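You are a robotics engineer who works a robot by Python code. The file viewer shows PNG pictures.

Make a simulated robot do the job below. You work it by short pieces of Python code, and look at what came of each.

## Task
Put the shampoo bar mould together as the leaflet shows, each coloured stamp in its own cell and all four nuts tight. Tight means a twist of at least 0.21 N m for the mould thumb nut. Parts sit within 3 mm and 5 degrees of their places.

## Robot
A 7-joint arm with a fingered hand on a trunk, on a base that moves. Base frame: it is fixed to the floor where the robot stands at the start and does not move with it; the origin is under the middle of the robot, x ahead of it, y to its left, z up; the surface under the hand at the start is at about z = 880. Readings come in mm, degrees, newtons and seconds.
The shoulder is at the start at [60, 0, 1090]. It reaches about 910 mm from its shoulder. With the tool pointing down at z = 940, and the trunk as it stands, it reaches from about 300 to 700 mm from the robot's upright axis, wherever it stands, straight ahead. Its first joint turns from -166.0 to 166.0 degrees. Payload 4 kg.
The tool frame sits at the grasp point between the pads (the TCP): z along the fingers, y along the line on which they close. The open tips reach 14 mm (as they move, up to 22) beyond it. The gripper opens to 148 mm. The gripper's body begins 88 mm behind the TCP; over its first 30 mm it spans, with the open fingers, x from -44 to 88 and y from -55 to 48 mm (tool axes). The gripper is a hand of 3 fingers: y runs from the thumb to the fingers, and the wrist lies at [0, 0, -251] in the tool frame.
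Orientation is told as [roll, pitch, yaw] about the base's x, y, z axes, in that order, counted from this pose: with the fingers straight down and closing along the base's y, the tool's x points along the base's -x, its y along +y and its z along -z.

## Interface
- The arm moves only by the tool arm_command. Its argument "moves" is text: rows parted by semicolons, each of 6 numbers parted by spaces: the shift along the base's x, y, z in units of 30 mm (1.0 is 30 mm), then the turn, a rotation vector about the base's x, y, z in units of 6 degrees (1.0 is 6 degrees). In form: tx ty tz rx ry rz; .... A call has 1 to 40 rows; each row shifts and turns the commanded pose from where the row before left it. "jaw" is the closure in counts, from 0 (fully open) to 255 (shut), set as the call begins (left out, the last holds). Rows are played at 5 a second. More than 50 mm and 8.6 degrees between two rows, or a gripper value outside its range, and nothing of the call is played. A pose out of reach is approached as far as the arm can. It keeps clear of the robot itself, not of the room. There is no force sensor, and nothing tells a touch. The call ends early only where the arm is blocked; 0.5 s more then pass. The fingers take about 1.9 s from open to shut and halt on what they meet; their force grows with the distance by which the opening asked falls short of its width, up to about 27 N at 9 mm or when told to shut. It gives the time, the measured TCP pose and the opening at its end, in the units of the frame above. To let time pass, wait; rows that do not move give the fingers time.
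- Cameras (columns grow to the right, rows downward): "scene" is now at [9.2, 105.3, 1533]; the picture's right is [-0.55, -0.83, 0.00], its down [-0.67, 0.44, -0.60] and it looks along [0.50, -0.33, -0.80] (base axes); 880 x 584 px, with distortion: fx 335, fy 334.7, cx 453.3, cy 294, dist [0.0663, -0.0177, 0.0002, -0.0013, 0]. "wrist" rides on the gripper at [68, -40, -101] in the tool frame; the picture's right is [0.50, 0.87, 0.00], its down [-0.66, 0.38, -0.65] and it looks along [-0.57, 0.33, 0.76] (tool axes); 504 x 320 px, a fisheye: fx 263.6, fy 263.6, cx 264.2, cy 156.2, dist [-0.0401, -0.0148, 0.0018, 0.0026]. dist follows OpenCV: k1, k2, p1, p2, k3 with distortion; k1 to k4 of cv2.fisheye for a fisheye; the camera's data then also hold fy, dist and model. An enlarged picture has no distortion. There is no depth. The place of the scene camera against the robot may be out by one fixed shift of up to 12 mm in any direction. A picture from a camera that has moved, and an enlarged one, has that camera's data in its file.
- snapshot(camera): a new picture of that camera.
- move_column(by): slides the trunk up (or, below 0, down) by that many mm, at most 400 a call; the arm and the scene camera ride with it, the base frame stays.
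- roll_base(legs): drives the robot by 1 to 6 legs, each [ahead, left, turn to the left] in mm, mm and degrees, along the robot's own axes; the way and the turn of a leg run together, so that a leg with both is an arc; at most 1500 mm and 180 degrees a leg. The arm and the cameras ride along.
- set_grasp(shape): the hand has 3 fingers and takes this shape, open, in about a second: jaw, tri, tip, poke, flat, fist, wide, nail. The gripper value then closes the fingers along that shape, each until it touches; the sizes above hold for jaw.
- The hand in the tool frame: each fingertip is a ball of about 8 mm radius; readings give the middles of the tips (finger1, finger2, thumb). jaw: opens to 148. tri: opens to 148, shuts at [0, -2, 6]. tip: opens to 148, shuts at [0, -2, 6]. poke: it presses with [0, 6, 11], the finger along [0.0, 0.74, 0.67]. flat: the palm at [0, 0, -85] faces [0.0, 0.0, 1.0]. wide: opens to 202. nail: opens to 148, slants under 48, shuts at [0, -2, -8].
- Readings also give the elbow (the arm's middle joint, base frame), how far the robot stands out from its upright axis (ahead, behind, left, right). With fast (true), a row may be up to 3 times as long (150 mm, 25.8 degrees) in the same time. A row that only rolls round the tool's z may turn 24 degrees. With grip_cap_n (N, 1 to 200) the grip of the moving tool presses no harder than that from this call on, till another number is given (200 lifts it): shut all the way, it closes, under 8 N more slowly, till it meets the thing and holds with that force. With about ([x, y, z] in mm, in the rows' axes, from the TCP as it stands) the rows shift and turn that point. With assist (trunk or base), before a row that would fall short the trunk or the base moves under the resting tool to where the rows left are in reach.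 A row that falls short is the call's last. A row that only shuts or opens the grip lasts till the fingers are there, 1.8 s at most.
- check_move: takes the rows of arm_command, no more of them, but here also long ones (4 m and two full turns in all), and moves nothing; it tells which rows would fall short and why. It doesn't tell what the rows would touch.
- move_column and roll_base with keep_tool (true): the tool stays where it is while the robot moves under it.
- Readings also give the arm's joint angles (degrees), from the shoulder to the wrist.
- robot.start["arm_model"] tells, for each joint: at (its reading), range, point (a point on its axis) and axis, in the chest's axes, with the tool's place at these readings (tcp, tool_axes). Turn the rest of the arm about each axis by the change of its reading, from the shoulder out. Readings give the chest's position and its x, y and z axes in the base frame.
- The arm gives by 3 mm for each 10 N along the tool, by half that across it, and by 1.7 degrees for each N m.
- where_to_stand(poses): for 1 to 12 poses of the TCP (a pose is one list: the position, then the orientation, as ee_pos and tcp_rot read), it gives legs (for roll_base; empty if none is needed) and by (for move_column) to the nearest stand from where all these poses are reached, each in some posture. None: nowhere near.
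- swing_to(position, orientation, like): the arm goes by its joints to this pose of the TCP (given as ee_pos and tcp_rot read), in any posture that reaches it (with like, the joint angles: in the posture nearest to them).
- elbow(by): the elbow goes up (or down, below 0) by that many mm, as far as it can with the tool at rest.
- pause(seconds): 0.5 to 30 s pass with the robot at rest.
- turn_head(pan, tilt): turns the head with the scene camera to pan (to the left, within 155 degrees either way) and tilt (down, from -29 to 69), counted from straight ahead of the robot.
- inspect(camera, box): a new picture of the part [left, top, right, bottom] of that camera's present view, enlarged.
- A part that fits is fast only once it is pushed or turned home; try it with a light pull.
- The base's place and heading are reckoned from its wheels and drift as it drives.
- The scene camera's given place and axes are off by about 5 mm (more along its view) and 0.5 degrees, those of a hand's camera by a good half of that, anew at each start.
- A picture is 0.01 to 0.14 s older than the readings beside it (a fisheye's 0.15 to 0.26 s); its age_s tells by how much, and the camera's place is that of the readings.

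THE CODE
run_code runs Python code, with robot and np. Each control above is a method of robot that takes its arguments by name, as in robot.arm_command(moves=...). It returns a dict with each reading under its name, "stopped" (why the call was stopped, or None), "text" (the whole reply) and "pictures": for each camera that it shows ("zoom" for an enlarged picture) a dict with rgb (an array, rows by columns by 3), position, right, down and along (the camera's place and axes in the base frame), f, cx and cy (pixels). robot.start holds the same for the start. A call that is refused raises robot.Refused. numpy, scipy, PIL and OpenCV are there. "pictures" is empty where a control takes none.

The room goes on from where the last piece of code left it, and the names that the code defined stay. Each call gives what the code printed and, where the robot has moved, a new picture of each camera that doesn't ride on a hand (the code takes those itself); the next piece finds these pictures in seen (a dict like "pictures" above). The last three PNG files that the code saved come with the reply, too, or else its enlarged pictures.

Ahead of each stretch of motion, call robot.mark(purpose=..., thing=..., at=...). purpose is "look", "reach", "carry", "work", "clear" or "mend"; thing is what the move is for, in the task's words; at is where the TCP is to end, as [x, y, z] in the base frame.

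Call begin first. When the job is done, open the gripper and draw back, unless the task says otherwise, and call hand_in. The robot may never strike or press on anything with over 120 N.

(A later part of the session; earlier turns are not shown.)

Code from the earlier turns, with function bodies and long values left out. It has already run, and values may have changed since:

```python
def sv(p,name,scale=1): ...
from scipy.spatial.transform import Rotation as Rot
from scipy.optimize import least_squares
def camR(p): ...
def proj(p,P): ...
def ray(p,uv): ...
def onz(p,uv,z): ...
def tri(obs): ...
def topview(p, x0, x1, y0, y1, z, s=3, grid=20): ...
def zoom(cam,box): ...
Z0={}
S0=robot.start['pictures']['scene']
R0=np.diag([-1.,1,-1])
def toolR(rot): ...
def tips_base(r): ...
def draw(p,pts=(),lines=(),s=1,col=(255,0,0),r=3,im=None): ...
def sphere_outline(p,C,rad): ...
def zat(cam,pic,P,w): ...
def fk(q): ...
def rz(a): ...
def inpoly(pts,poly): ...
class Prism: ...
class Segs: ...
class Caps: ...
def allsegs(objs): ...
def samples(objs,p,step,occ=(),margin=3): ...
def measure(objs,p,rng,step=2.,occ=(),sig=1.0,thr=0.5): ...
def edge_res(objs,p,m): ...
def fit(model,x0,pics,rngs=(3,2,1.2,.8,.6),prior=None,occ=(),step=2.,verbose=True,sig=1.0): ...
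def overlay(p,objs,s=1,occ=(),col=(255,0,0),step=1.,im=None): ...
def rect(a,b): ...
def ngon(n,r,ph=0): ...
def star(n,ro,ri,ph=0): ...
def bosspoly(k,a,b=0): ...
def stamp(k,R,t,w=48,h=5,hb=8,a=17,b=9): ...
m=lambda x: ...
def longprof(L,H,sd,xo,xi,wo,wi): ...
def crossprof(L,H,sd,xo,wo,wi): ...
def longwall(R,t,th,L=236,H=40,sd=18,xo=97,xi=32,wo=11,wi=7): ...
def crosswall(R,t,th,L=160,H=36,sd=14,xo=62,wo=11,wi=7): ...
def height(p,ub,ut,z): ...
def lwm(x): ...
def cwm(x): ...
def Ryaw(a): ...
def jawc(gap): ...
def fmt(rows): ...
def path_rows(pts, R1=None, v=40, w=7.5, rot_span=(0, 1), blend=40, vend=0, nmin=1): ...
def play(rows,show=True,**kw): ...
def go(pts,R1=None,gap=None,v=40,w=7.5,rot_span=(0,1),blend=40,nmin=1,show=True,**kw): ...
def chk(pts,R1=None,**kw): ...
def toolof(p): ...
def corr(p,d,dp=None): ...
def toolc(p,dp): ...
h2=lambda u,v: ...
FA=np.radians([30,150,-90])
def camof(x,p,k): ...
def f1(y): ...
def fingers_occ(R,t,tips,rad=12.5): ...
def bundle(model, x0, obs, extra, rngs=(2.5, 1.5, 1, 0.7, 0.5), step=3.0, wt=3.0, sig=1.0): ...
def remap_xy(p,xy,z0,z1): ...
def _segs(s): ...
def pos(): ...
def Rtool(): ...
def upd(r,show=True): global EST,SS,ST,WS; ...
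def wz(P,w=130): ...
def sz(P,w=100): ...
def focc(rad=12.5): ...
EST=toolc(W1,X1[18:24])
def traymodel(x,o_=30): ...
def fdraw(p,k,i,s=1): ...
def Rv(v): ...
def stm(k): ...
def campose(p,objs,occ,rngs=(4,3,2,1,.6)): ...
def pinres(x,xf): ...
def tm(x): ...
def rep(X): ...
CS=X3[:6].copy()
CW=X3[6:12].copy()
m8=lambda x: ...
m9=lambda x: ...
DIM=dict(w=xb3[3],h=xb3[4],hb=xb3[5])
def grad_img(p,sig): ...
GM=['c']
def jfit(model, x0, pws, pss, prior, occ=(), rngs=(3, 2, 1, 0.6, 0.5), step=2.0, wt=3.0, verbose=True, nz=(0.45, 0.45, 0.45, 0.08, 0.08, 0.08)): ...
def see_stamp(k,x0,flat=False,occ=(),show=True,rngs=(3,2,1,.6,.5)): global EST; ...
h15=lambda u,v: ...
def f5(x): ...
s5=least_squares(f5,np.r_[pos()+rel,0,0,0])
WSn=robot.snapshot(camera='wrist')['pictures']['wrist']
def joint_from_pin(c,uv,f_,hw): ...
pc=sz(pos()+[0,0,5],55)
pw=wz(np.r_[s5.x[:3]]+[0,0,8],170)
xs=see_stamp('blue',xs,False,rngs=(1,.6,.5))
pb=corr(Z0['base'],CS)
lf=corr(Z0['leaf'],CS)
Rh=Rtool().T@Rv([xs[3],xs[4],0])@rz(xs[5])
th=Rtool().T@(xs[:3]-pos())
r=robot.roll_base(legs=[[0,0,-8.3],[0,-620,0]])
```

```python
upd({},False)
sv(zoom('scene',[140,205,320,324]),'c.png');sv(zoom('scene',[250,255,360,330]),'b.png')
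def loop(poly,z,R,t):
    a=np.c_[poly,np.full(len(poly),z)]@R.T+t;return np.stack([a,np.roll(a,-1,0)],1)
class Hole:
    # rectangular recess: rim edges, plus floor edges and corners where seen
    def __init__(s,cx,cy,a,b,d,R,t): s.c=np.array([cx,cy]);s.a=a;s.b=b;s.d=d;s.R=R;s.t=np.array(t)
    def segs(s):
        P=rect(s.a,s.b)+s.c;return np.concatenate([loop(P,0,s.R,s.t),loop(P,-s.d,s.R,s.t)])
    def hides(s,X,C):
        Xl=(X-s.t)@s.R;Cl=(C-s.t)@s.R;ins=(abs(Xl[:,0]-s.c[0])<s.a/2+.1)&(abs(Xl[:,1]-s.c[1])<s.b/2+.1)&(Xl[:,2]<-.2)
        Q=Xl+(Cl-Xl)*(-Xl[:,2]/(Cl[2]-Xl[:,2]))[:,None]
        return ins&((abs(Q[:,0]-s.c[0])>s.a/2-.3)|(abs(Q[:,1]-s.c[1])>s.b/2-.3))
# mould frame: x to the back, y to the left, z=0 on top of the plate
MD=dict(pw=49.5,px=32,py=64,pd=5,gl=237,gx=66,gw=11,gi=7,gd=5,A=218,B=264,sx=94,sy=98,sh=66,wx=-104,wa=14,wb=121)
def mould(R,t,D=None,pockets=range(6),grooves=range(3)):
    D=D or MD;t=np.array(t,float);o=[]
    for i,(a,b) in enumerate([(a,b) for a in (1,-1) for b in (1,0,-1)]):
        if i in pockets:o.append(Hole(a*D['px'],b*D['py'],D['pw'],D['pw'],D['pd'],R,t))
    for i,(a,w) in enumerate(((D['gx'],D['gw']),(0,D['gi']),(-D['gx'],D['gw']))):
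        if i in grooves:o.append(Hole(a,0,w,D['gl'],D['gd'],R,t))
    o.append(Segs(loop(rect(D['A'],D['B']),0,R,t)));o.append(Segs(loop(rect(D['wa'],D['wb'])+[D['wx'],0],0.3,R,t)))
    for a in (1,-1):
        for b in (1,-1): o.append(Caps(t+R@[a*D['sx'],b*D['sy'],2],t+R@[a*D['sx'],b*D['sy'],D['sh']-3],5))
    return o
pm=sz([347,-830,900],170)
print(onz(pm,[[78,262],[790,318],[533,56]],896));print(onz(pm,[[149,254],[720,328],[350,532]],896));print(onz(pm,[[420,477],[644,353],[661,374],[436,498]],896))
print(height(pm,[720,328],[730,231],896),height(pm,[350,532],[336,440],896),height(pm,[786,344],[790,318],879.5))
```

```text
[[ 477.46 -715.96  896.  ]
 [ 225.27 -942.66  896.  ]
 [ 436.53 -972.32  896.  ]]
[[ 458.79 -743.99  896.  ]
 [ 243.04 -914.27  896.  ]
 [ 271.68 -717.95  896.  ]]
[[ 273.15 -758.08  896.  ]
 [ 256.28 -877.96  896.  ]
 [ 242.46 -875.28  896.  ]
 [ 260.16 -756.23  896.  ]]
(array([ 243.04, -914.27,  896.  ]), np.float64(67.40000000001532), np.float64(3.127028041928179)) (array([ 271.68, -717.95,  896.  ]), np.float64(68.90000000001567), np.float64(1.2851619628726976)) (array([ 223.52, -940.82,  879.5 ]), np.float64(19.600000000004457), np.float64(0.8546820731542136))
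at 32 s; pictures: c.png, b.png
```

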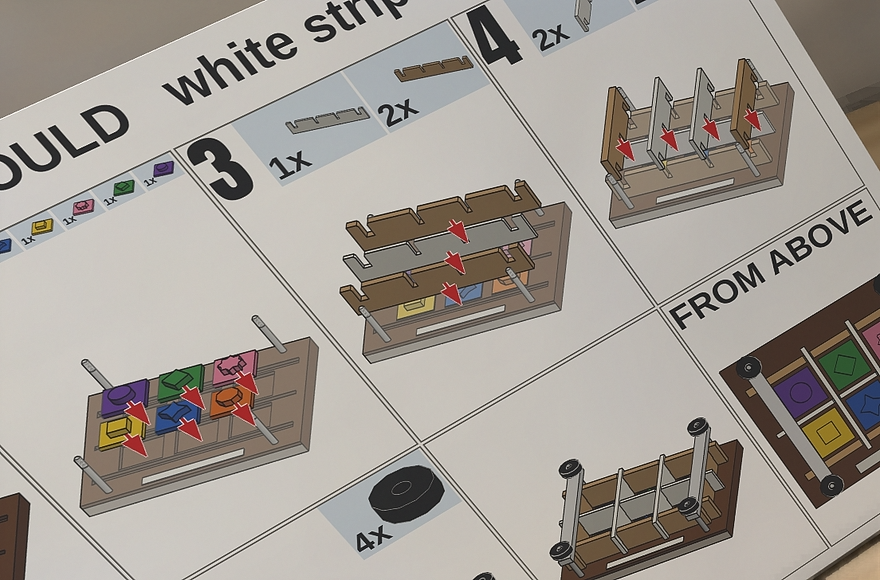

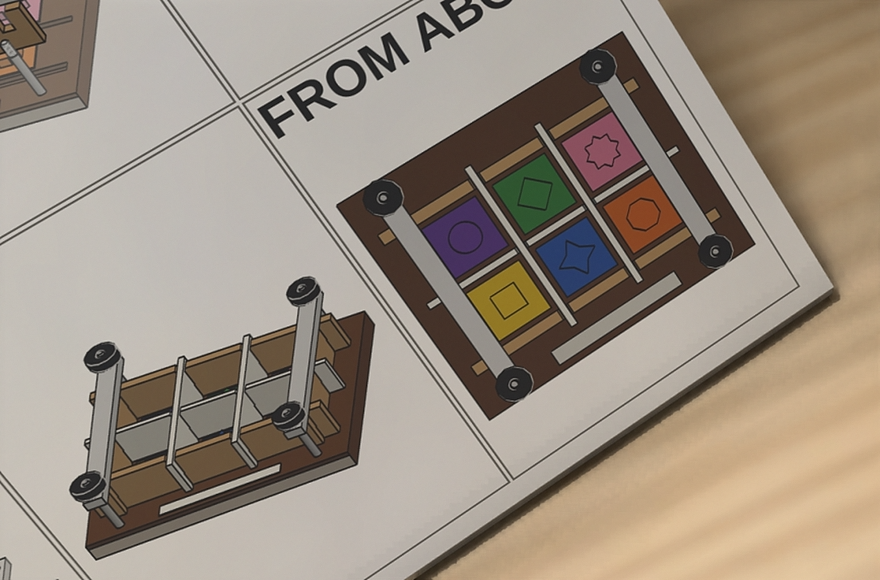

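```python
GM[0]='h'
c0=onz(pm,[[149,254],[720,328]],899).mean(0);print(c0)
def held(): 
    return stamp('blue',Rtool()@Rh,pos()+Rtool()@th,DIM['w']+5,DIM['h']+3,DIM['hb'],17,9)
class Occ:
    def __init__(s,o): s.o=o
    def hides(s,X,C): return s.o.hides(X,C)
keys=['pw','px','py','pd','gl','gx','gw','gi','gd','A','B','wx','wa','wb']
def mm(x):
    D=dict(MD);D.update(dict(zip(keys,x[4:])));return mould(rz(x[3]),x[:3],D)
O_=focc(14)+held()
xa=fit(lambda x:mould(rz(x[2]),[x[0],x[1],899]),[c0[0],c0[1],-8.7],[pm],occ=O_,rngs=(3,2,1))
pss=[sz([360,-770,899],110),sz([330,-890,899],110)]
pws=[wz([350,-860,899],170),wz([420,-850,899],170),wz([270,-830,899],170),wz([400,-740,899],150)]
xm,dp=jfit(mm,np.r_[xa[:2],899,xa[2],[MD[k] for k in keys]],pws,pss,[5,5,5,2]+[2]*len(keys),O_,rngs=(3,2,1.2,.8,.6,.5))
print(dict(zip(keys,xm[4:].round(2))))
overlay(pm,mm(xm),1.4,O_,step=2).save('a.png');overlay(corr(pws[0],CW,dp),mm(xm),2,O_).save('b.png')
```

```text
[ 348.92 -827.64  899.  ]
fit [ 350.35 -828.57   -8.11] n [1564] med [0.1]
[(1006, 0.11), (1020, 0.11), (508, 0.15), (194, 0.13), (1263, 0.05), (1093, 0.06)]
x [ 350.44 -828.42  898.55   -8.09   50.46   32.02   64.1     5.16  237.63   66.02   11.25    7.31    5.01  216.2   265.79 -105.1    11.58  119.78] sd [0.3  0.22 0.45 0.01 0.04 0.03 0.05 0.05 0.21 0.05 0.03 0.03 0.04 0.17 0.2  0.11 0.15 0.69] hand [-0.53 -0.17 -0.25 -0.02  0.41  0.  ]
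{'pw': np.float64(50.46), 'px': np.float64(32.02), 'py': np.float64(64.1), 'pd': np.float64(5.16), 'gl': np.float64(237.63), 'gx': np.float64(66.02), 'gw': np.float64(11.25), 'gi': np.float64(7.31), 'gd': np.float64(5.01), 'A': np.float64(216.2), 'B': np.float64(265.79), 'wx': np.float64(-105.1), 'wa': np.float64(11.58), 'wb': np.float64(119.78)}
at 34 s; pictures: a.png, b.png
```

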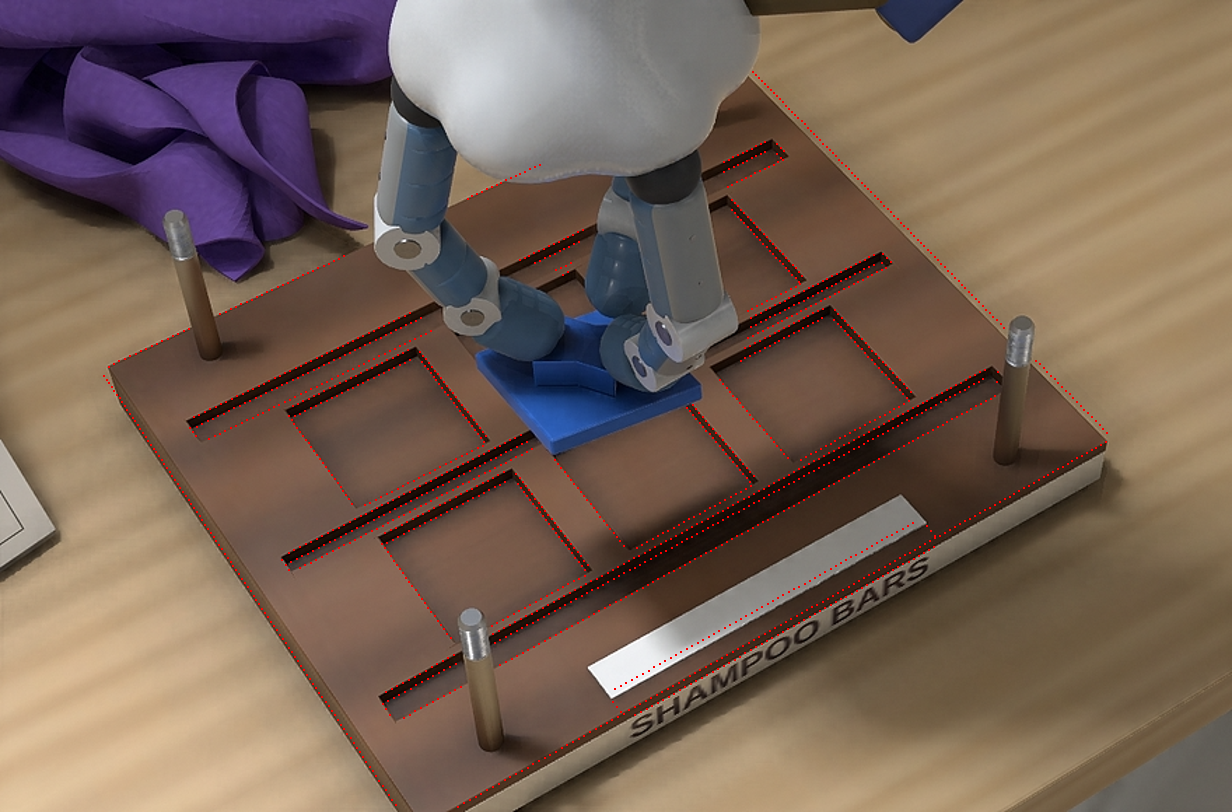

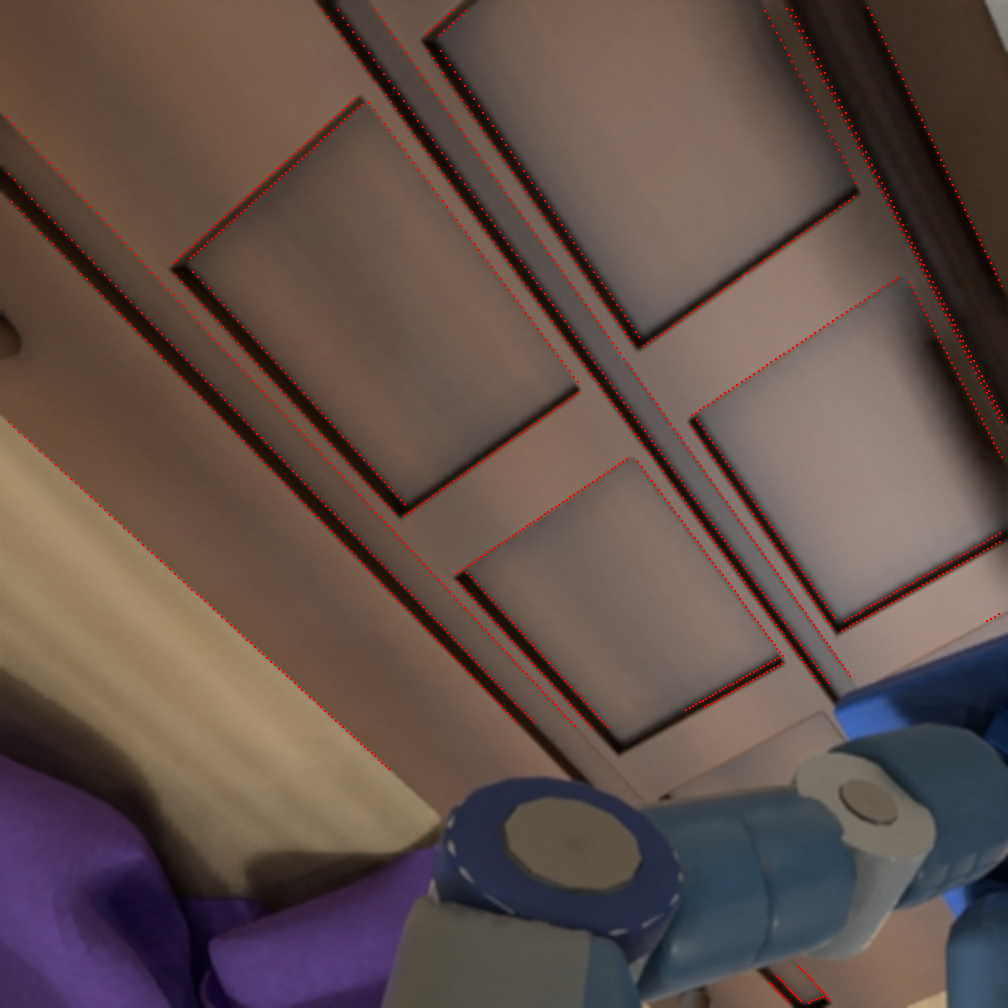

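```python
L=lambda P:(P-xm[:3])@rz(xm[3])
print(L(onz(pm,[[78,262],[790,318],[533,56]],898.55)),L(onz(pm,[[420,477],[644,353],[661,374],[436,498]],898.85)),L(onz(pm,[[149,254],[720,328],[350,532]],898.55)))
MD.update(dict(zip(keys,xm[4:])));MD.update(B=260,wx=-97.5,wa=14,wb=120)
xm,dp=jfit(mm,np.r_[xm[:4],[MD[k] for k in keys]],pws,pss,[5,5,5,2]+[2]*len(keys),O_,rngs=(1.5,1.,.7,.5,.5))
print(dict(zip(keys,xm[4:].round(2))));MD.update(dict(zip(keys,xm[4:])))
def pose6(R,t):
    e=Rot.from_matrix(R);a=np.degrees(np.arctan2(R[1,0]-R[0,1],R[0,0]+R[1,1]));v=np.degrees(Rot.from_matrix(R@rz(-a)).as_rotvec());return np.r_[t,v[:2],a]
def R6(x): return Rv([x[3],x[4],0])@rz(x[5])
GM[0]='c'
xs=see_stamp('blue',pose6(Rtool()@Rh,pos()+Rtool()@th),False,rngs=(2,1.2,.8,.6,.5))
print(pose6(Rtool()@Rh,pos()+Rtool()@th))
overlay(pm,mm(xm),1.4,O_,step=2).save('c.png')
```

```text
[[ 107.62  129.72   -0.  ]
 [-109.26 -129.19   -0.  ]
 [ 103.21 -128.81   -0.  ]] [[ -88.11   59.62    0.3 ]
 [ -87.94  -60.9     0.3 ]
 [-101.93  -60.19    0.3 ]
 [-101.17   59.62    0.3 ]] [[ 93.14  99.46  -0.  ]
 [-95.72 -98.7   -0.  ]
 [-95.01  98.89  -0.  ]]
[(724, 0.16), (709, 0.14), (371, 0.24), (157, 0.25), (1282, 0.09), (1175, 0.09)]
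x [ 350.41 -828.42  898.66   -8.1    50.63   31.83   64.19    5.49  237.49   65.98   11.19    7.32    5.15  216.27  260.62  -96.15   14.04  119.46] sd [0.3  0.22 0.45 0.01 0.04 0.03 0.05 0.07 0.28 0.05 0.03 0.05 0.05 0.18 0.2  0.1  0.15 0.33] hand [ 0.16 -0.34  0.41 -0.09 -0.19  0.06]
{'pw': np.float64(50.63), 'px': np.float64(31.83), 'py': np.float64(64.19), 'pd': np.float64(5.49), 'gl': np.float64(237.49), 'gx': np.float64(65.98), 'gw': np.float64(11.19), 'gi': np.float64(7.32), 'gd': np.float64(5.15), 'A': np.float64(216.27), 'B': np.float64(260.62), 'wx': np.float64(-96.15), 'wa': np.float64(14.04), 'wb': np.float64(119.46)}
[(107, 0.18), (196, 0.09)]
x [ 301.59 -787.66  985.19    8.19    8.51  -10.89] sd [0.31 0.19 0.42 0.33 0.39 0.17] hand [-0.55 -0.25 -0.22 -0.01  0.01  0.01]
rel [ -0.82   5.91 -28.16] tips in stamp [[-13.6, -7.3, 23.9], [7.1, 12.1, 24.4], [2.9, -13.3, 29.2]]
[ 301.64 -788.27  985.62    7.45    8.54  -11.14]
at 37 s; pictures: a.png, b.png, c.png
```

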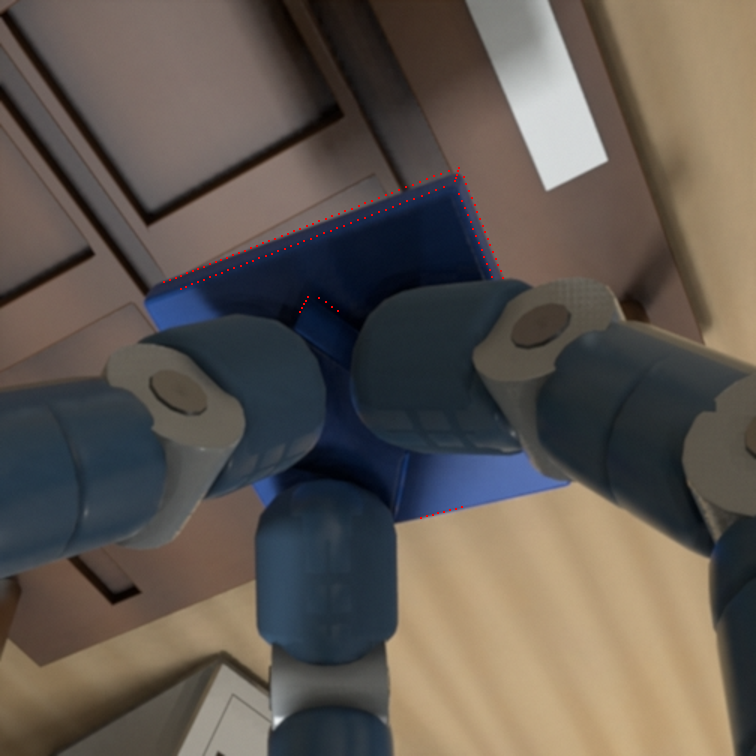

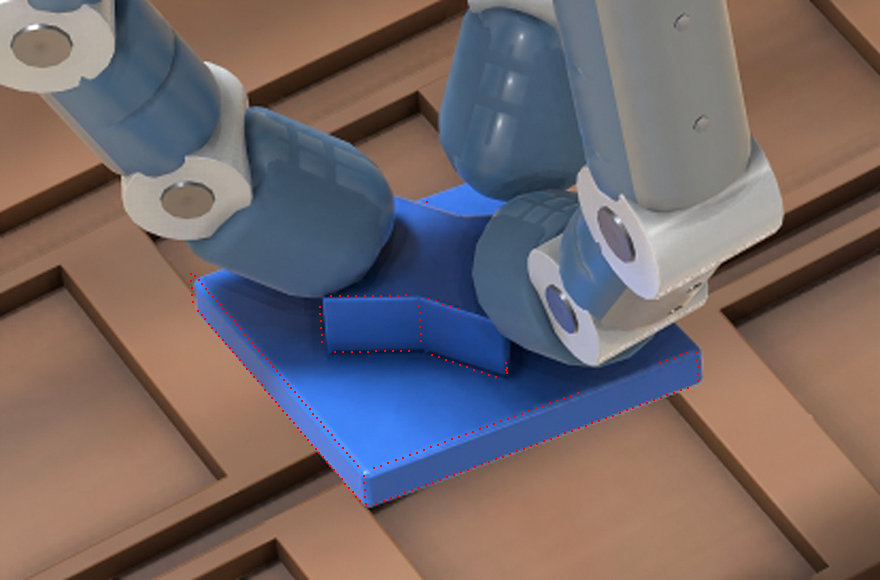

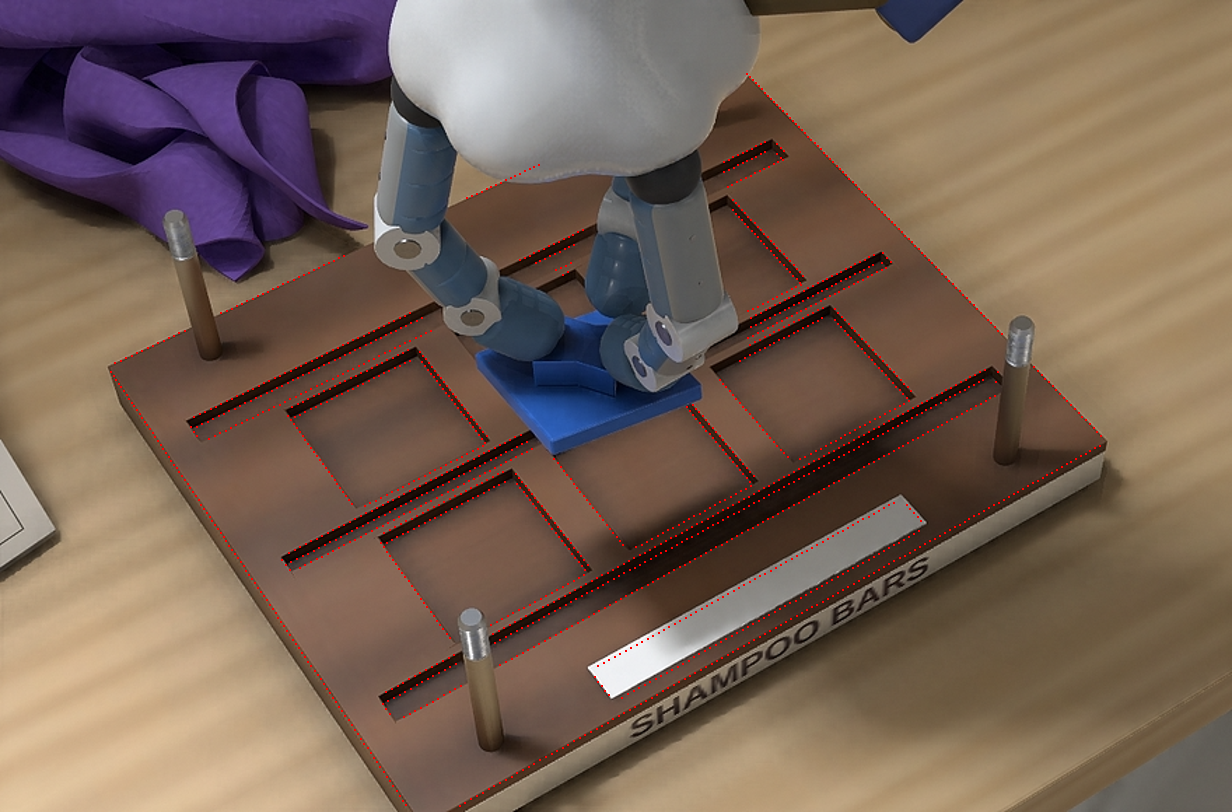

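```python
def bundle(model,x0,obs,extra,rngs=(2.5,1.5,1,.7,.5),step=3.,wt=3.,sig=1.0,quiet=False):
    x=np.array(x0,float);n=len(x)
    for rg in rngs:
        M=model(x);ms=[measure(M,cf(x),rg,step,occ,sig) for cf,occ in obs]
        def f(x):
            M=Segs(allsegs(model(x)));return np.concatenate([edge_res([M],cf(x),m_) for (cf,occ),m_ in zip(obs,ms)]),extra(x)
        r,e=f(x);Jr=np.zeros((len(r),n));Je=np.zeros((len(e),n))
        for i in range(n):
            d=np.zeros(n);d[i]=.02;r2,e2=f(x+d);Jr[:,i]=(r2-r)/.02;Je[:,i]=(e2-e)/.02
        d=np.zeros(n);s=max(.15,rg/4)
        for it in range(15):
            ss=s*(3 if it<3 else 1.7 if it<6 else 1);w=wt**2/(1+((r+Jr@d)/ss)**2)
            H=Jr.T@(Jr*w[:,None])+Je.T@Je+1e-6*np.eye(n);d=-np.linalg.solve(H,Jr.T@(w*r)+Je.T@e)
        x=x+d
    M=model(x)
    if not quiet: print([(len(m_[0]),round(float(np.median(abs(edge_res(M,cf(x),m_)))),2)) for (cf,occ),m_ in zip(obs,ms) if len(m_[0])])
    return x,np.sqrt(np.diag(np.linalg.inv(H)))
def fit(model,x0,pics,rngs=(3,2,1.2,.8,.6),prior=None,occ=(),step=2.,verbose=True,sig=1.0):
    x0=np.array(x0,float);pr=np.array(prior if prior is not None else [50]*len(x0),float)
    x,sd=bundle(model,x0,[((lambda x,p=p:p),occ) for p in pics],lambda x:(x-x0)/pr,rngs,step,sig=sig,quiet=not verbose)
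    if verbose: print('fit',x,'sd',sd)
    return x
GM[0]='h';MD.update(wx=-95,px=32,py=64,pd=5,gd=5)
xm,dp=jfit(mm,np.r_[xm[:4],[MD[k] for k in keys]],pws,pss,[5,5,5,2]+[2]*len(keys),O_,rngs=(2,1.5,1.,.7,.5,.5))
print(dict(zip(keys,xm[4:].round(2).tolist())));MD.update(dict(zip(keys,xm[4:])))
GM[0]='c'
xs=see_stamp('blue',xs,False,rngs=(1.5,1.,.7,.5),show=False)
Rh=Rtool().T@R6(xs);th=Rtool().T@(xs[:3]-pos())
XM=xm[:4].copy()
CELL={'purple':(32,64),'green':(32,0),'pink':(32,-64),'yellow':(-32,64),'blue':(-32,0),'orange':(-32,-64)}
def mpt(x,y,z): return XM[:3]+rz(XM[3])@np.array([x,y,z],float)
def tool_for(Rp,tp): R=Rp@Rh.T;return R,tp-R@th
Rg,tg=tool_for(rz(XM[3]),mpt(*CELL['blue'],8));print(tg,Rot.from_matrix(Rg@R0).as_euler('xyz',degrees=True))
print(chk([tg+[0,0,40],tg],Rg,v=14,w=2,rot_span=(0,.7)))
```

```text
[(698, 0.1), (693, 0.1), (377, 0.15), (176, 0.15), (1304, 0.12), (1193, 0.13)]
x [ 350.01 -828.04  899.22   -8.05   50.54   31.75   64.07    5.21  238.18   65.85   11.21    8.08    5.41  215.22  261.63  -94.6    14.    121.38] sd [0.3  0.22 0.45 0.01 0.04 0.03 0.05 0.06 0.23 0.05 0.03 0.04 0.05 0.17 0.2  0.08 0.07 0.25] hand [ 0.47  0.27  0.19 -0.21 -0.07  0.07]
{'pw': 50.54, 'px': 31.75, 'py': 64.07, 'pd': 5.21, 'gl': 238.18, 'gx': 65.85, 'gw': 11.21, 'gi': 8.08, 'gd': 5.41, 'A': 215.22, 'B': 261.63, 'wx': -94.6, 'wa': 14.0, 'wb': 121.38}
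[(107, 0.2), (189, 0.06)]
x [ 301.36 -787.67  985.15    8.2     9.05  -10.87] sd [0.29 0.19 0.4  0.28 0.31 0.15] hand [-0.67 -0.38 -0.27 -0.02  0.01  0.  ]
rel [ -0.93   6.01 -28.16] tips in stamp [[-13.7, -7.4, 23.8], [7.0, 12.0, 24.5], [2.7, -13.4, 29.2]]
[ 314.86 -825.67  935.74] [-11.34  -5.    26.67]
every row is in reach
fingertips at the last pose, as now bent (base frame): [[304.0, -830.0, 931.0], [327.0, -814.0, 932.0], [321.0, -837.0, 936.0]]
at 39 s; pictures: scene, 156_zoom.png, 157_zoom.png
```

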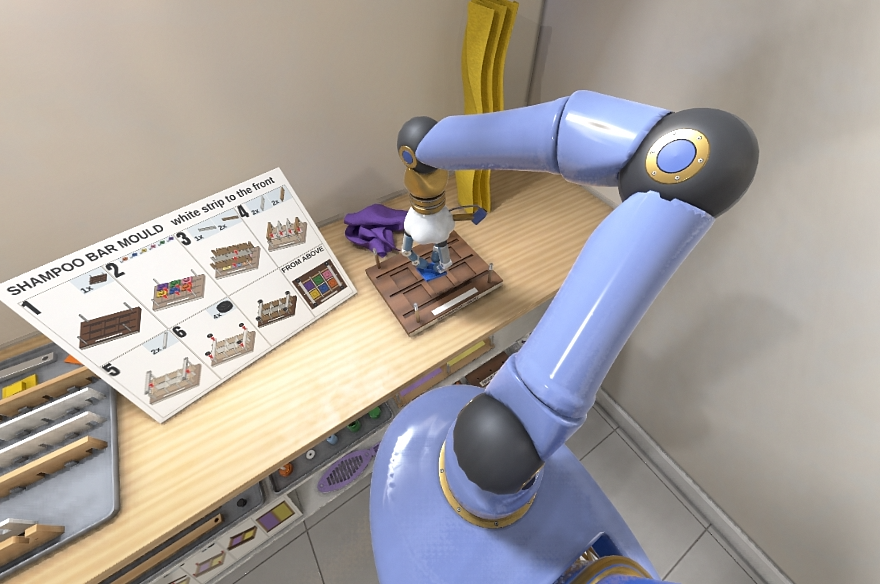

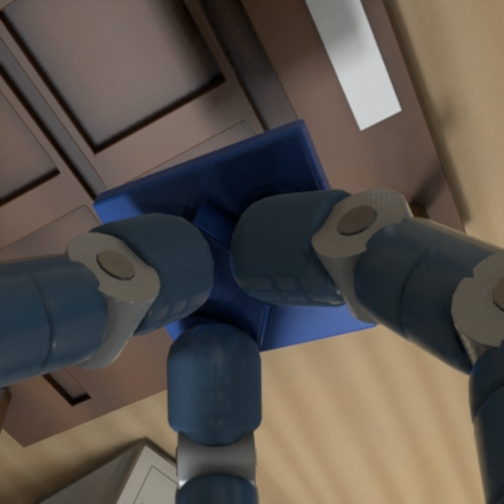

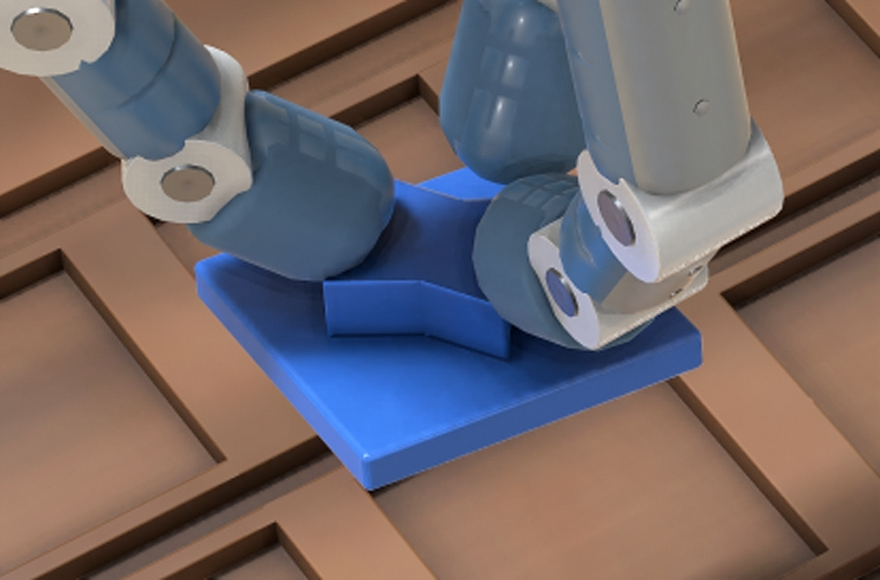

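```python
def mould(R,t,D=None,pockets=range(6),grooves=range(3)):
    D=D or MD;t=np.array(t,float);o=[]
    for i,(a,b) in enumerate([(a,b) for a in (1,-1) for b in (1,0,-1)]):
        if i in pockets:o.append(Hole(a*D['px'],b*D['py'],D['pw'],D['pw'],D['pd'],R,t))
    for i,(a,w) in enumerate(((D['gx'],D['gw']),(0,D['gi']),(-D['gx'],D['gw']))):
        if i in grooves:o.append(Hole(a,0,w,D['gl'],D['gd'],R,t))
    for a in (1,-1):
        for b in (1,-1): o.append(Caps(t+R@[a*D['sx'],b*D['sy'],2],t+R@[a*D['sx'],b*D['sy'],D['sh']-3],5))
    return o
keys=['pw','px','py','pd','gl','gx','gw','gi','gd']
GM[0]='h';MD.update(pw=50.4,px=32,py=64,pd=5,gl=237.6,gx=66,gw=11.2,gi=7.2,gd=5)
xm,dp=jfit(mm,np.r_[350.44,-828.42,898.55,-8.09,[MD[k] for k in keys]],pws,pss,[5,5,5,2]+[2]*len(keys),O_,rngs=(1.5,1.,.7,.5,.5))
print(dict(zip(keys,xm[4:].round(2).tolist())));MD.update(dict(zip(keys,xm[4:])));XM=xm[:4].copy()
Rg,tg=tool_for(rz(XM[3]),mpt(*CELL['blue'],8))
def go(pts,R1=None,gap=None,v=40,w=7.5,rot_span=(0,1),blend=40,nmin=1,show=True,rest=2,**kw):
    if np.ndim(pts)==1: pts=[pts]
    if gap is not None: kw['jaw']=jawc(gap)
    rows=path_rows(pts,R1,v,w,rot_span,blend,nmin=nmin)
    return play(np.r_[rows,np.zeros((min(rest,40-len(rows)),6))],show,**kw)
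robot.mark(purpose='carry',thing='blue stamp',at=list(map(float,tg-[0,0,13])))
go([tg+[0,0,40],tg],Rg,v=14,w=2,rot_span=(0,.7))
def see_place(model,x0,prior,cz,pockets=range(6),grooves=range(3),extra=None,wzs=None,szs=None,rngs=(2.5,1.5,1,.7,.5),mode='c',show=True,mprior=(1,1,.5,.2),occ=()):
    # joint fit of the held part (6) and the mould (4); returns the part's pose in the mould frame
    global EST,XM
    GM[0]=mode
    def M(x):
        Rm=rz(x[9]);o=model(x[:6])+mould(Rm,x[6:9],None,pockets,grooves)
        return o+(extra(Rm,x[6:9]) if extra else [])
    pw=[wz(P,w) for P,w in (wzs or [(cz,170)])];ps=[sz(P,w) for P,w in (szs or [(cz,60)])];O_=focc(13.5)+list(occ)
    x,dp=jfit(M,np.r_[x0,XM],pw,ps,np.r_[prior,mprior],O_,rngs,step=1.5,verbose=False);EST=toolc(WS,dp);XM=x[6:].copy()
    rel=pose6(rz(-XM[3])@R6(x),rz(-XM[3])@(x[:3]-XM[:3]));print('part',x[:6],'mould',XM,'hand',dp,'\nin mould frame',rel)
    if show: overlay(corr(pw[0],CW,dp),M(x),1.6,O_).save('a.png');overlay(ps[0],M(x),1,O_,step=1.2).save('b.png')
    return x[:6],rel
def heldpose(): return pose6(Rtool()@Rh,pos()+Rtool()@th)
def sethold(x):
    global Rh,th
    Rh=Rtool().T@R6(x);th=Rtool().T@(x[:3]-pos())
xs,rel=see_place(stm('blue'),heldpose(),[2,2,2,2,2,3],mpt(-32,0,12));sethold(xs)
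```

```text
[(710, 0.12), (643, 0.13), (307, 0.17), (153, 0.14), (1030, 0.13), (956, 0.12)]
x [ 350.17 -828.24  898.93   -8.06   50.57   31.79   64.12    5.39  237.58   65.9    11.22    7.93    5.33] sd [0.3  0.22 0.45 0.01 0.04 0.03 0.05 0.06 0.25 0.05 0.03 0.05 0.05] hand [ 0.27 -0.21  0.39 -0.08 -0.13  0.11]
{'pw': 50.57, 'px': 31.79, 'py': 64.12, 'pd': 5.39, 'gl': 237.58, 'gx': 65.9, 'gw': 11.22, 'gi': 7.93, 'gd': 5.33}
t 42.3 pos [315.8, -826.1, 936.6] cam [ 315.42 -826.84  935.68] rot [-11.4, -4.8, 26.7] [-11.38  -5.01  26.75] gap 22.5 tips [[11.8, 2.7, 3.2], [-16.2, 7.2, 4.1], [1.3, -12.2, 1.6]] 
 q [-97.2, -39.2, -101.8, 127.3, -62.7, 49.1, -90.9] base [-89.3, -620.4, -8.5] chest [-89.7, -617.9, 1089.7] stop None
[(504, 0.12), (661, 0.07)]
part [ 319.1  -824.45  905.25   -1.45    1.9    -7.32] mould [ 350.21 -828.3   898.89   -7.99] hand [ 0.75  0.24 -0.37 -0.14 -0.02  0.02] 
in mould frame [-31.34  -0.51   6.37  -1.7    1.68   0.67]
at 43 s; pictures: scene, a.png, b.png
```

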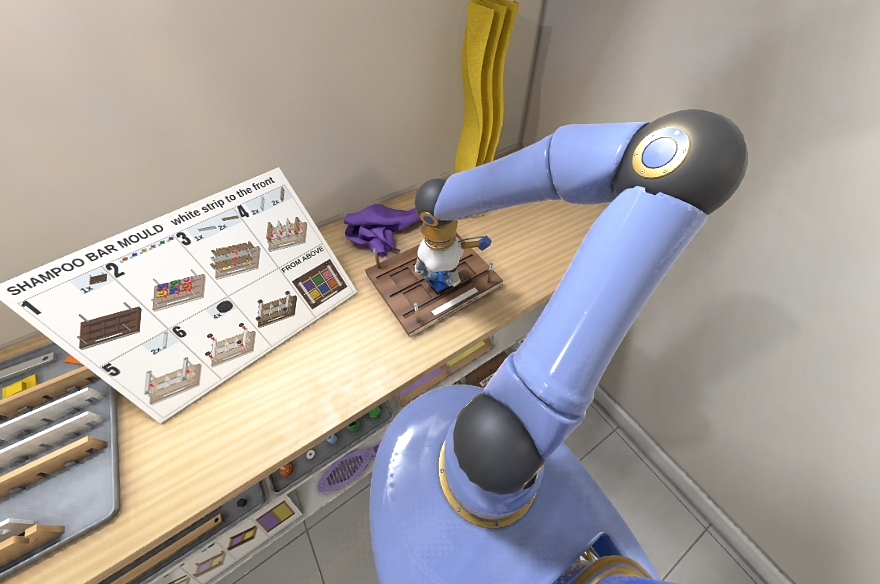

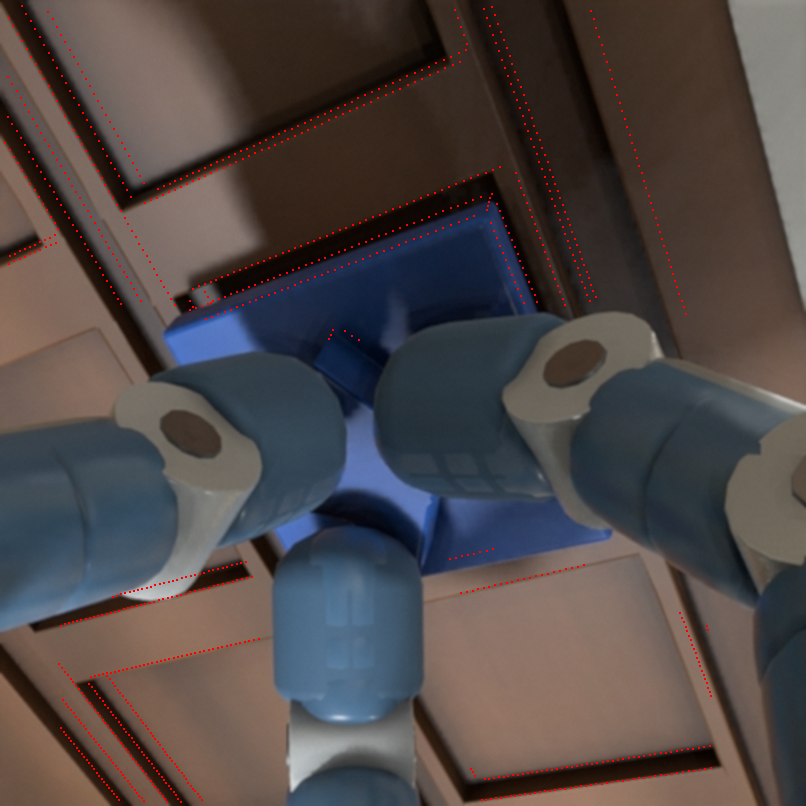

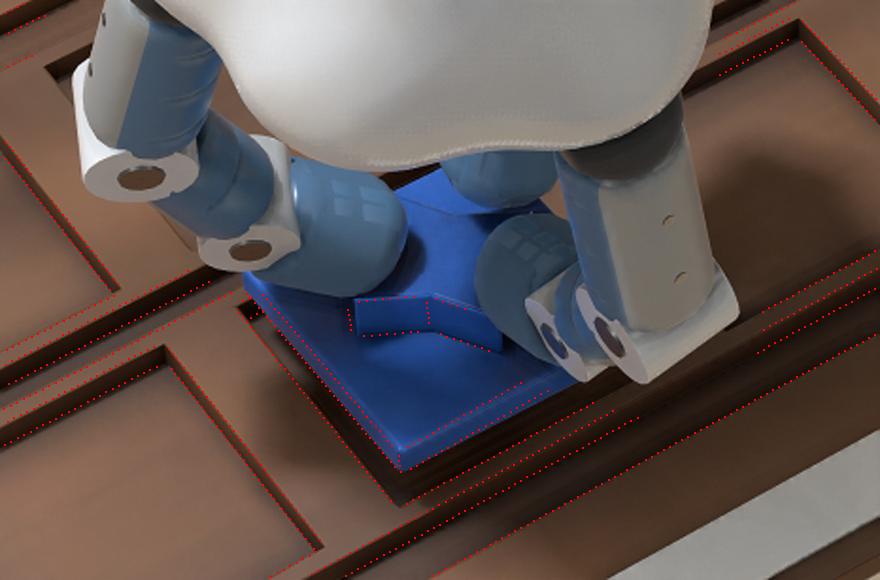

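```python
GM[0]='h';MD.update(pw=50.2,px=32,py=64,pd=5,gl=237.4,gx=66,gw=11.2,gi=7.2,gd=5)
pwn=[wz(mpt(-32,-40,0),170),wz(mpt(0,70,0),170),wz(mpt(40,-20,0),170)];psn=[sz(mpt(0,60,0),90),sz(mpt(-20,-60,0),90)];On=focc(14)+held()
XM0=np.array([350.44,-828.42,898.55,-8.09]);cs=psn[0]['position']
for z in (893,894.5,896,897.5):
    c=cs+(XM0[:3]-cs)*(z-cs[2])/(XM0[2]-cs[2])
    x,dp=jfit(lambda x:mould(rz(x[3]),x[:3]),np.r_[c,-8.09],pwn,psn,[5,5,5,2],On,rngs=(1.2,.8,.6))
    x,dp=jfit(lambda x:mould(rz(x[3]),x[:3]),np.r_[c,-8.09],pws,pss,[5,5,5,2],O_,rngs=(1.2,.8,.6))
```

```text
[(243, 0.1), (131, 0.22), (326, 0.12), (706, 0.14), (473, 0.1)]
x [ 352.18 -829.64  895.92   -8.12] sd [0.14 0.1  0.22 0.02] hand [-1.76  0.81  2.16 -0.1  -0.3  -0.04]
[(695, 0.3), (641, 0.3), (283, 0.25), (108, 0.25), (1032, 0.11), (958, 0.11)]
x [ 351.2  -829.02  897.43   -8.11] sd [0.09 0.07 0.14 0.01] hand [-4.08  2.57  5.12 -0.14 -0.49  0.04]
[(217, 0.12), (169, 0.21), (349, 0.13), (710, 0.12), (482, 0.1)]
x [ 351.75 -829.36  896.59   -8.11] sd [0.13 0.09 0.21 0.02] hand [-1.34  1.06  2.25 -0.16 -0.23 -0.08]
[(850, 0.14), (838, 0.16), (375, 0.21), (130, 0.2), (1031, 0.06), (959, 0.07)]
x [ 350.18 -828.24  898.99   -8.09] sd [0.08 0.06 0.12 0.01] hand [-0.61  1.24  0.06 -0.01  0.41  0.02]
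[(275, 0.32), (150, 0.22), (334, 0.18), (709, 0.09), (484, 0.1)]
x [ 351.09 -828.9   897.63   -8.08] sd [0.12 0.09 0.19 0.02] hand [-1.2   0.72  1.65  0.31 -0.18 -0.18]
[(853, 0.15), (839, 0.15), (376, 0.21), (124, 0.2), (1032, 0.06), (959, 0.07)]
x [ 350.17 -828.24  899.     -8.09] sd [0.08 0.06 0.12 0.01] hand [-0.6   1.31 -0.03 -0.05  0.39 -0.  ]
[(228, 0.13), (84, 0.14), (262, 0.11), (706, 0.07), (482, 0.12)]
x [ 350.66 -828.61  898.29   -8.07] sd [0.12 0.08 0.18 0.02] hand [-0.98 -0.05  0.98  0.04 -0.08 -0.04]
[(549, 0.14), (550, 0.22), (228, 0.36), (83, 0.19), (1032, 0.07), (957, 0.08)]
x [ 350.57 -828.55  898.39   -8.1 ] sd [0.08 0.06 0.12 0.01] hand [-1.25  1.26  3.89 -0.18  0.05 -0.  ]
at 46 s; pictures: 168_zoom.png, 169_zoom.png, 170_zoom.png
```

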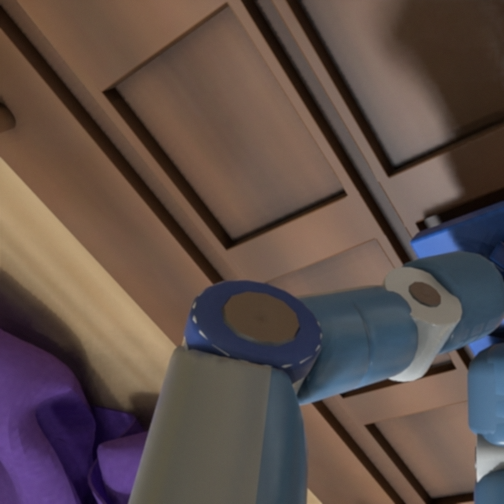

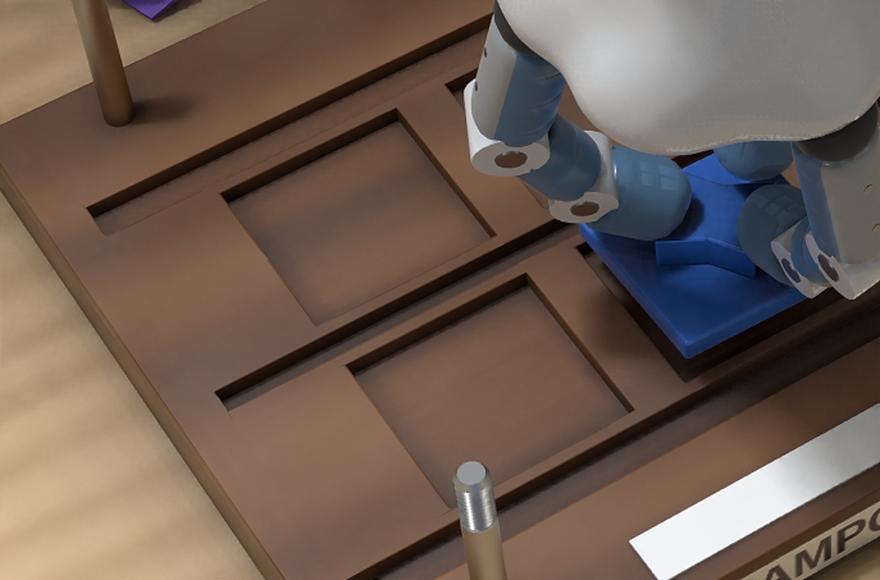

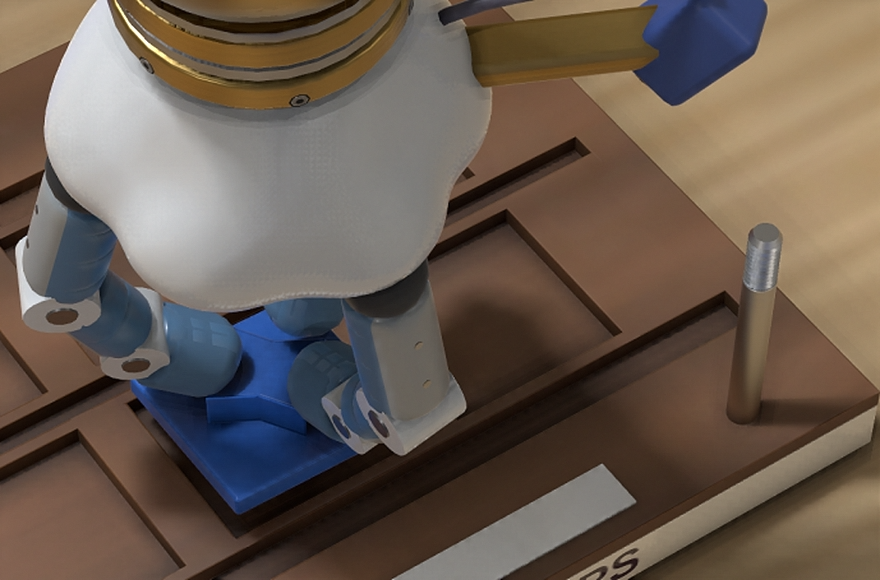

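```python
pw=wz(np.array([350.17,-828.24,898.93])+rz(-8.06)@[-32,0,12],170)
hs=lambda u,v,s:((u+.5)/s-.5,(v+.5)/s-.5)
a=25.1
PK=[((-32+a,-64+a),(122,208)),((-32+a,-a),(172,299)),((-32-a,-a),(494,170)),((-32+a,64+a),(466,800)),((-32-a,64+a),(722,765)),((-32-a,64-a),(640,553)),((32-a,a),(250,575)),((32+a,a),(37,630)),((32+a,64-a),(78,684)),((32-a,-64+a),(45,243))]
def f6(x): return np.concatenate([proj(pw,x[:3]+R6(x)@np.r_[X,0])[0]-hs(*uv,1.6) for X,uv in PK])
s6=least_squares(f6,np.r_[XM0[:3],0,0,-8.09],loss='soft_l1');print(s6.x,s6.fun)
x6=fit(lambda x:mould(R6(x),x[:3]),s6.x,[pw]+pwn,rngs=(1,.6,.5),occ=On)
xs6=fit(lambda x:mould(R6(x),x[:3]),np.r_[XM0[:3],0,0,-8.09],psn,rngs=(1,.6,.5),occ=On)
xs6=fit(lambda x:mould(R6(x),x[:3]),np.r_[XM0[:3],0,0,-8.09],pss,rngs=(1,.6,.5),occ=O_)
xw6=fit(lambda x:mould(R6(x),x[:3]),x6,pws,rngs=(2,1.5,1,.6,.5),occ=O_)
overlay(pw,mould(R6(x6),x6[:3]),1.6,On).save('a.png');overlay(pws[0],mould(R6(xw6),xw6[:3]),1.6,O_).save('b.png');overlay(psn[0],mould(R6(xs6),xs6[:3]),1,On).save('c.png')
print(pss[0]['position'],pss[1]['position'],psn[0]['position'],psn[1]['position'],camR(pss[0]),camR(psn[0]))
```

```text
[ 351.72 -829.08  899.71   -0.09    0.27   -7.96] [-0.23  1.84 -0.1  -1.04 -0.59 -0.13 -1.01  0.43  0.83  0.01  0.72 -0.25  2.51 -0.3  -0.7   0.07 -1.73 -2.56  0.86  1.08]
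[(370, 0.1), (373, 0.09), (273, 0.08), (558, 0.08)]
fit [ 351.95 -829.06  899.77    0.07   -0.13   -8.03] sd [0.03 0.02 0.04 0.02 0.03 0.02]
[(700, 0.05), (482, 0.08)]
fit [ 349.34 -827.68  900.27    0.13    0.23   -8.03] sd [0.17 0.13 0.25 0.05 0.04 0.04]
[(1032, 0.05), (960, 0.05)]
fit [ 349.6  -827.8   899.86    0.05    0.14   -8.08] sd [0.13 0.1  0.2  0.03 0.03 0.02]
[(949, 0.15), (917, 0.14), (410, 0.22), (173, 0.19)]
fit [ 351.69 -828.33  899.37    0.06   -0.42   -8.08] sd [0.03 0.02 0.07 0.03 0.04 0.02]
[ -70.69 -515.69 1529.47] [ -70.69 -515.69 1529.47] [ -70.69 -515.69 1529.47] [ -70.69 -515.69 1529.47] [[-0.67 -0.74 -0.  ]
 [-0.6   0.54 -0.59]
 [ 0.44 -0.4  -0.81]] [[-0.67 -0.74 -0.  ]
 [-0.6   0.54 -0.59]
 [ 0.44 -0.4  -0.81]]
at 48 s; pictures: a.png, b.png, c.png
```

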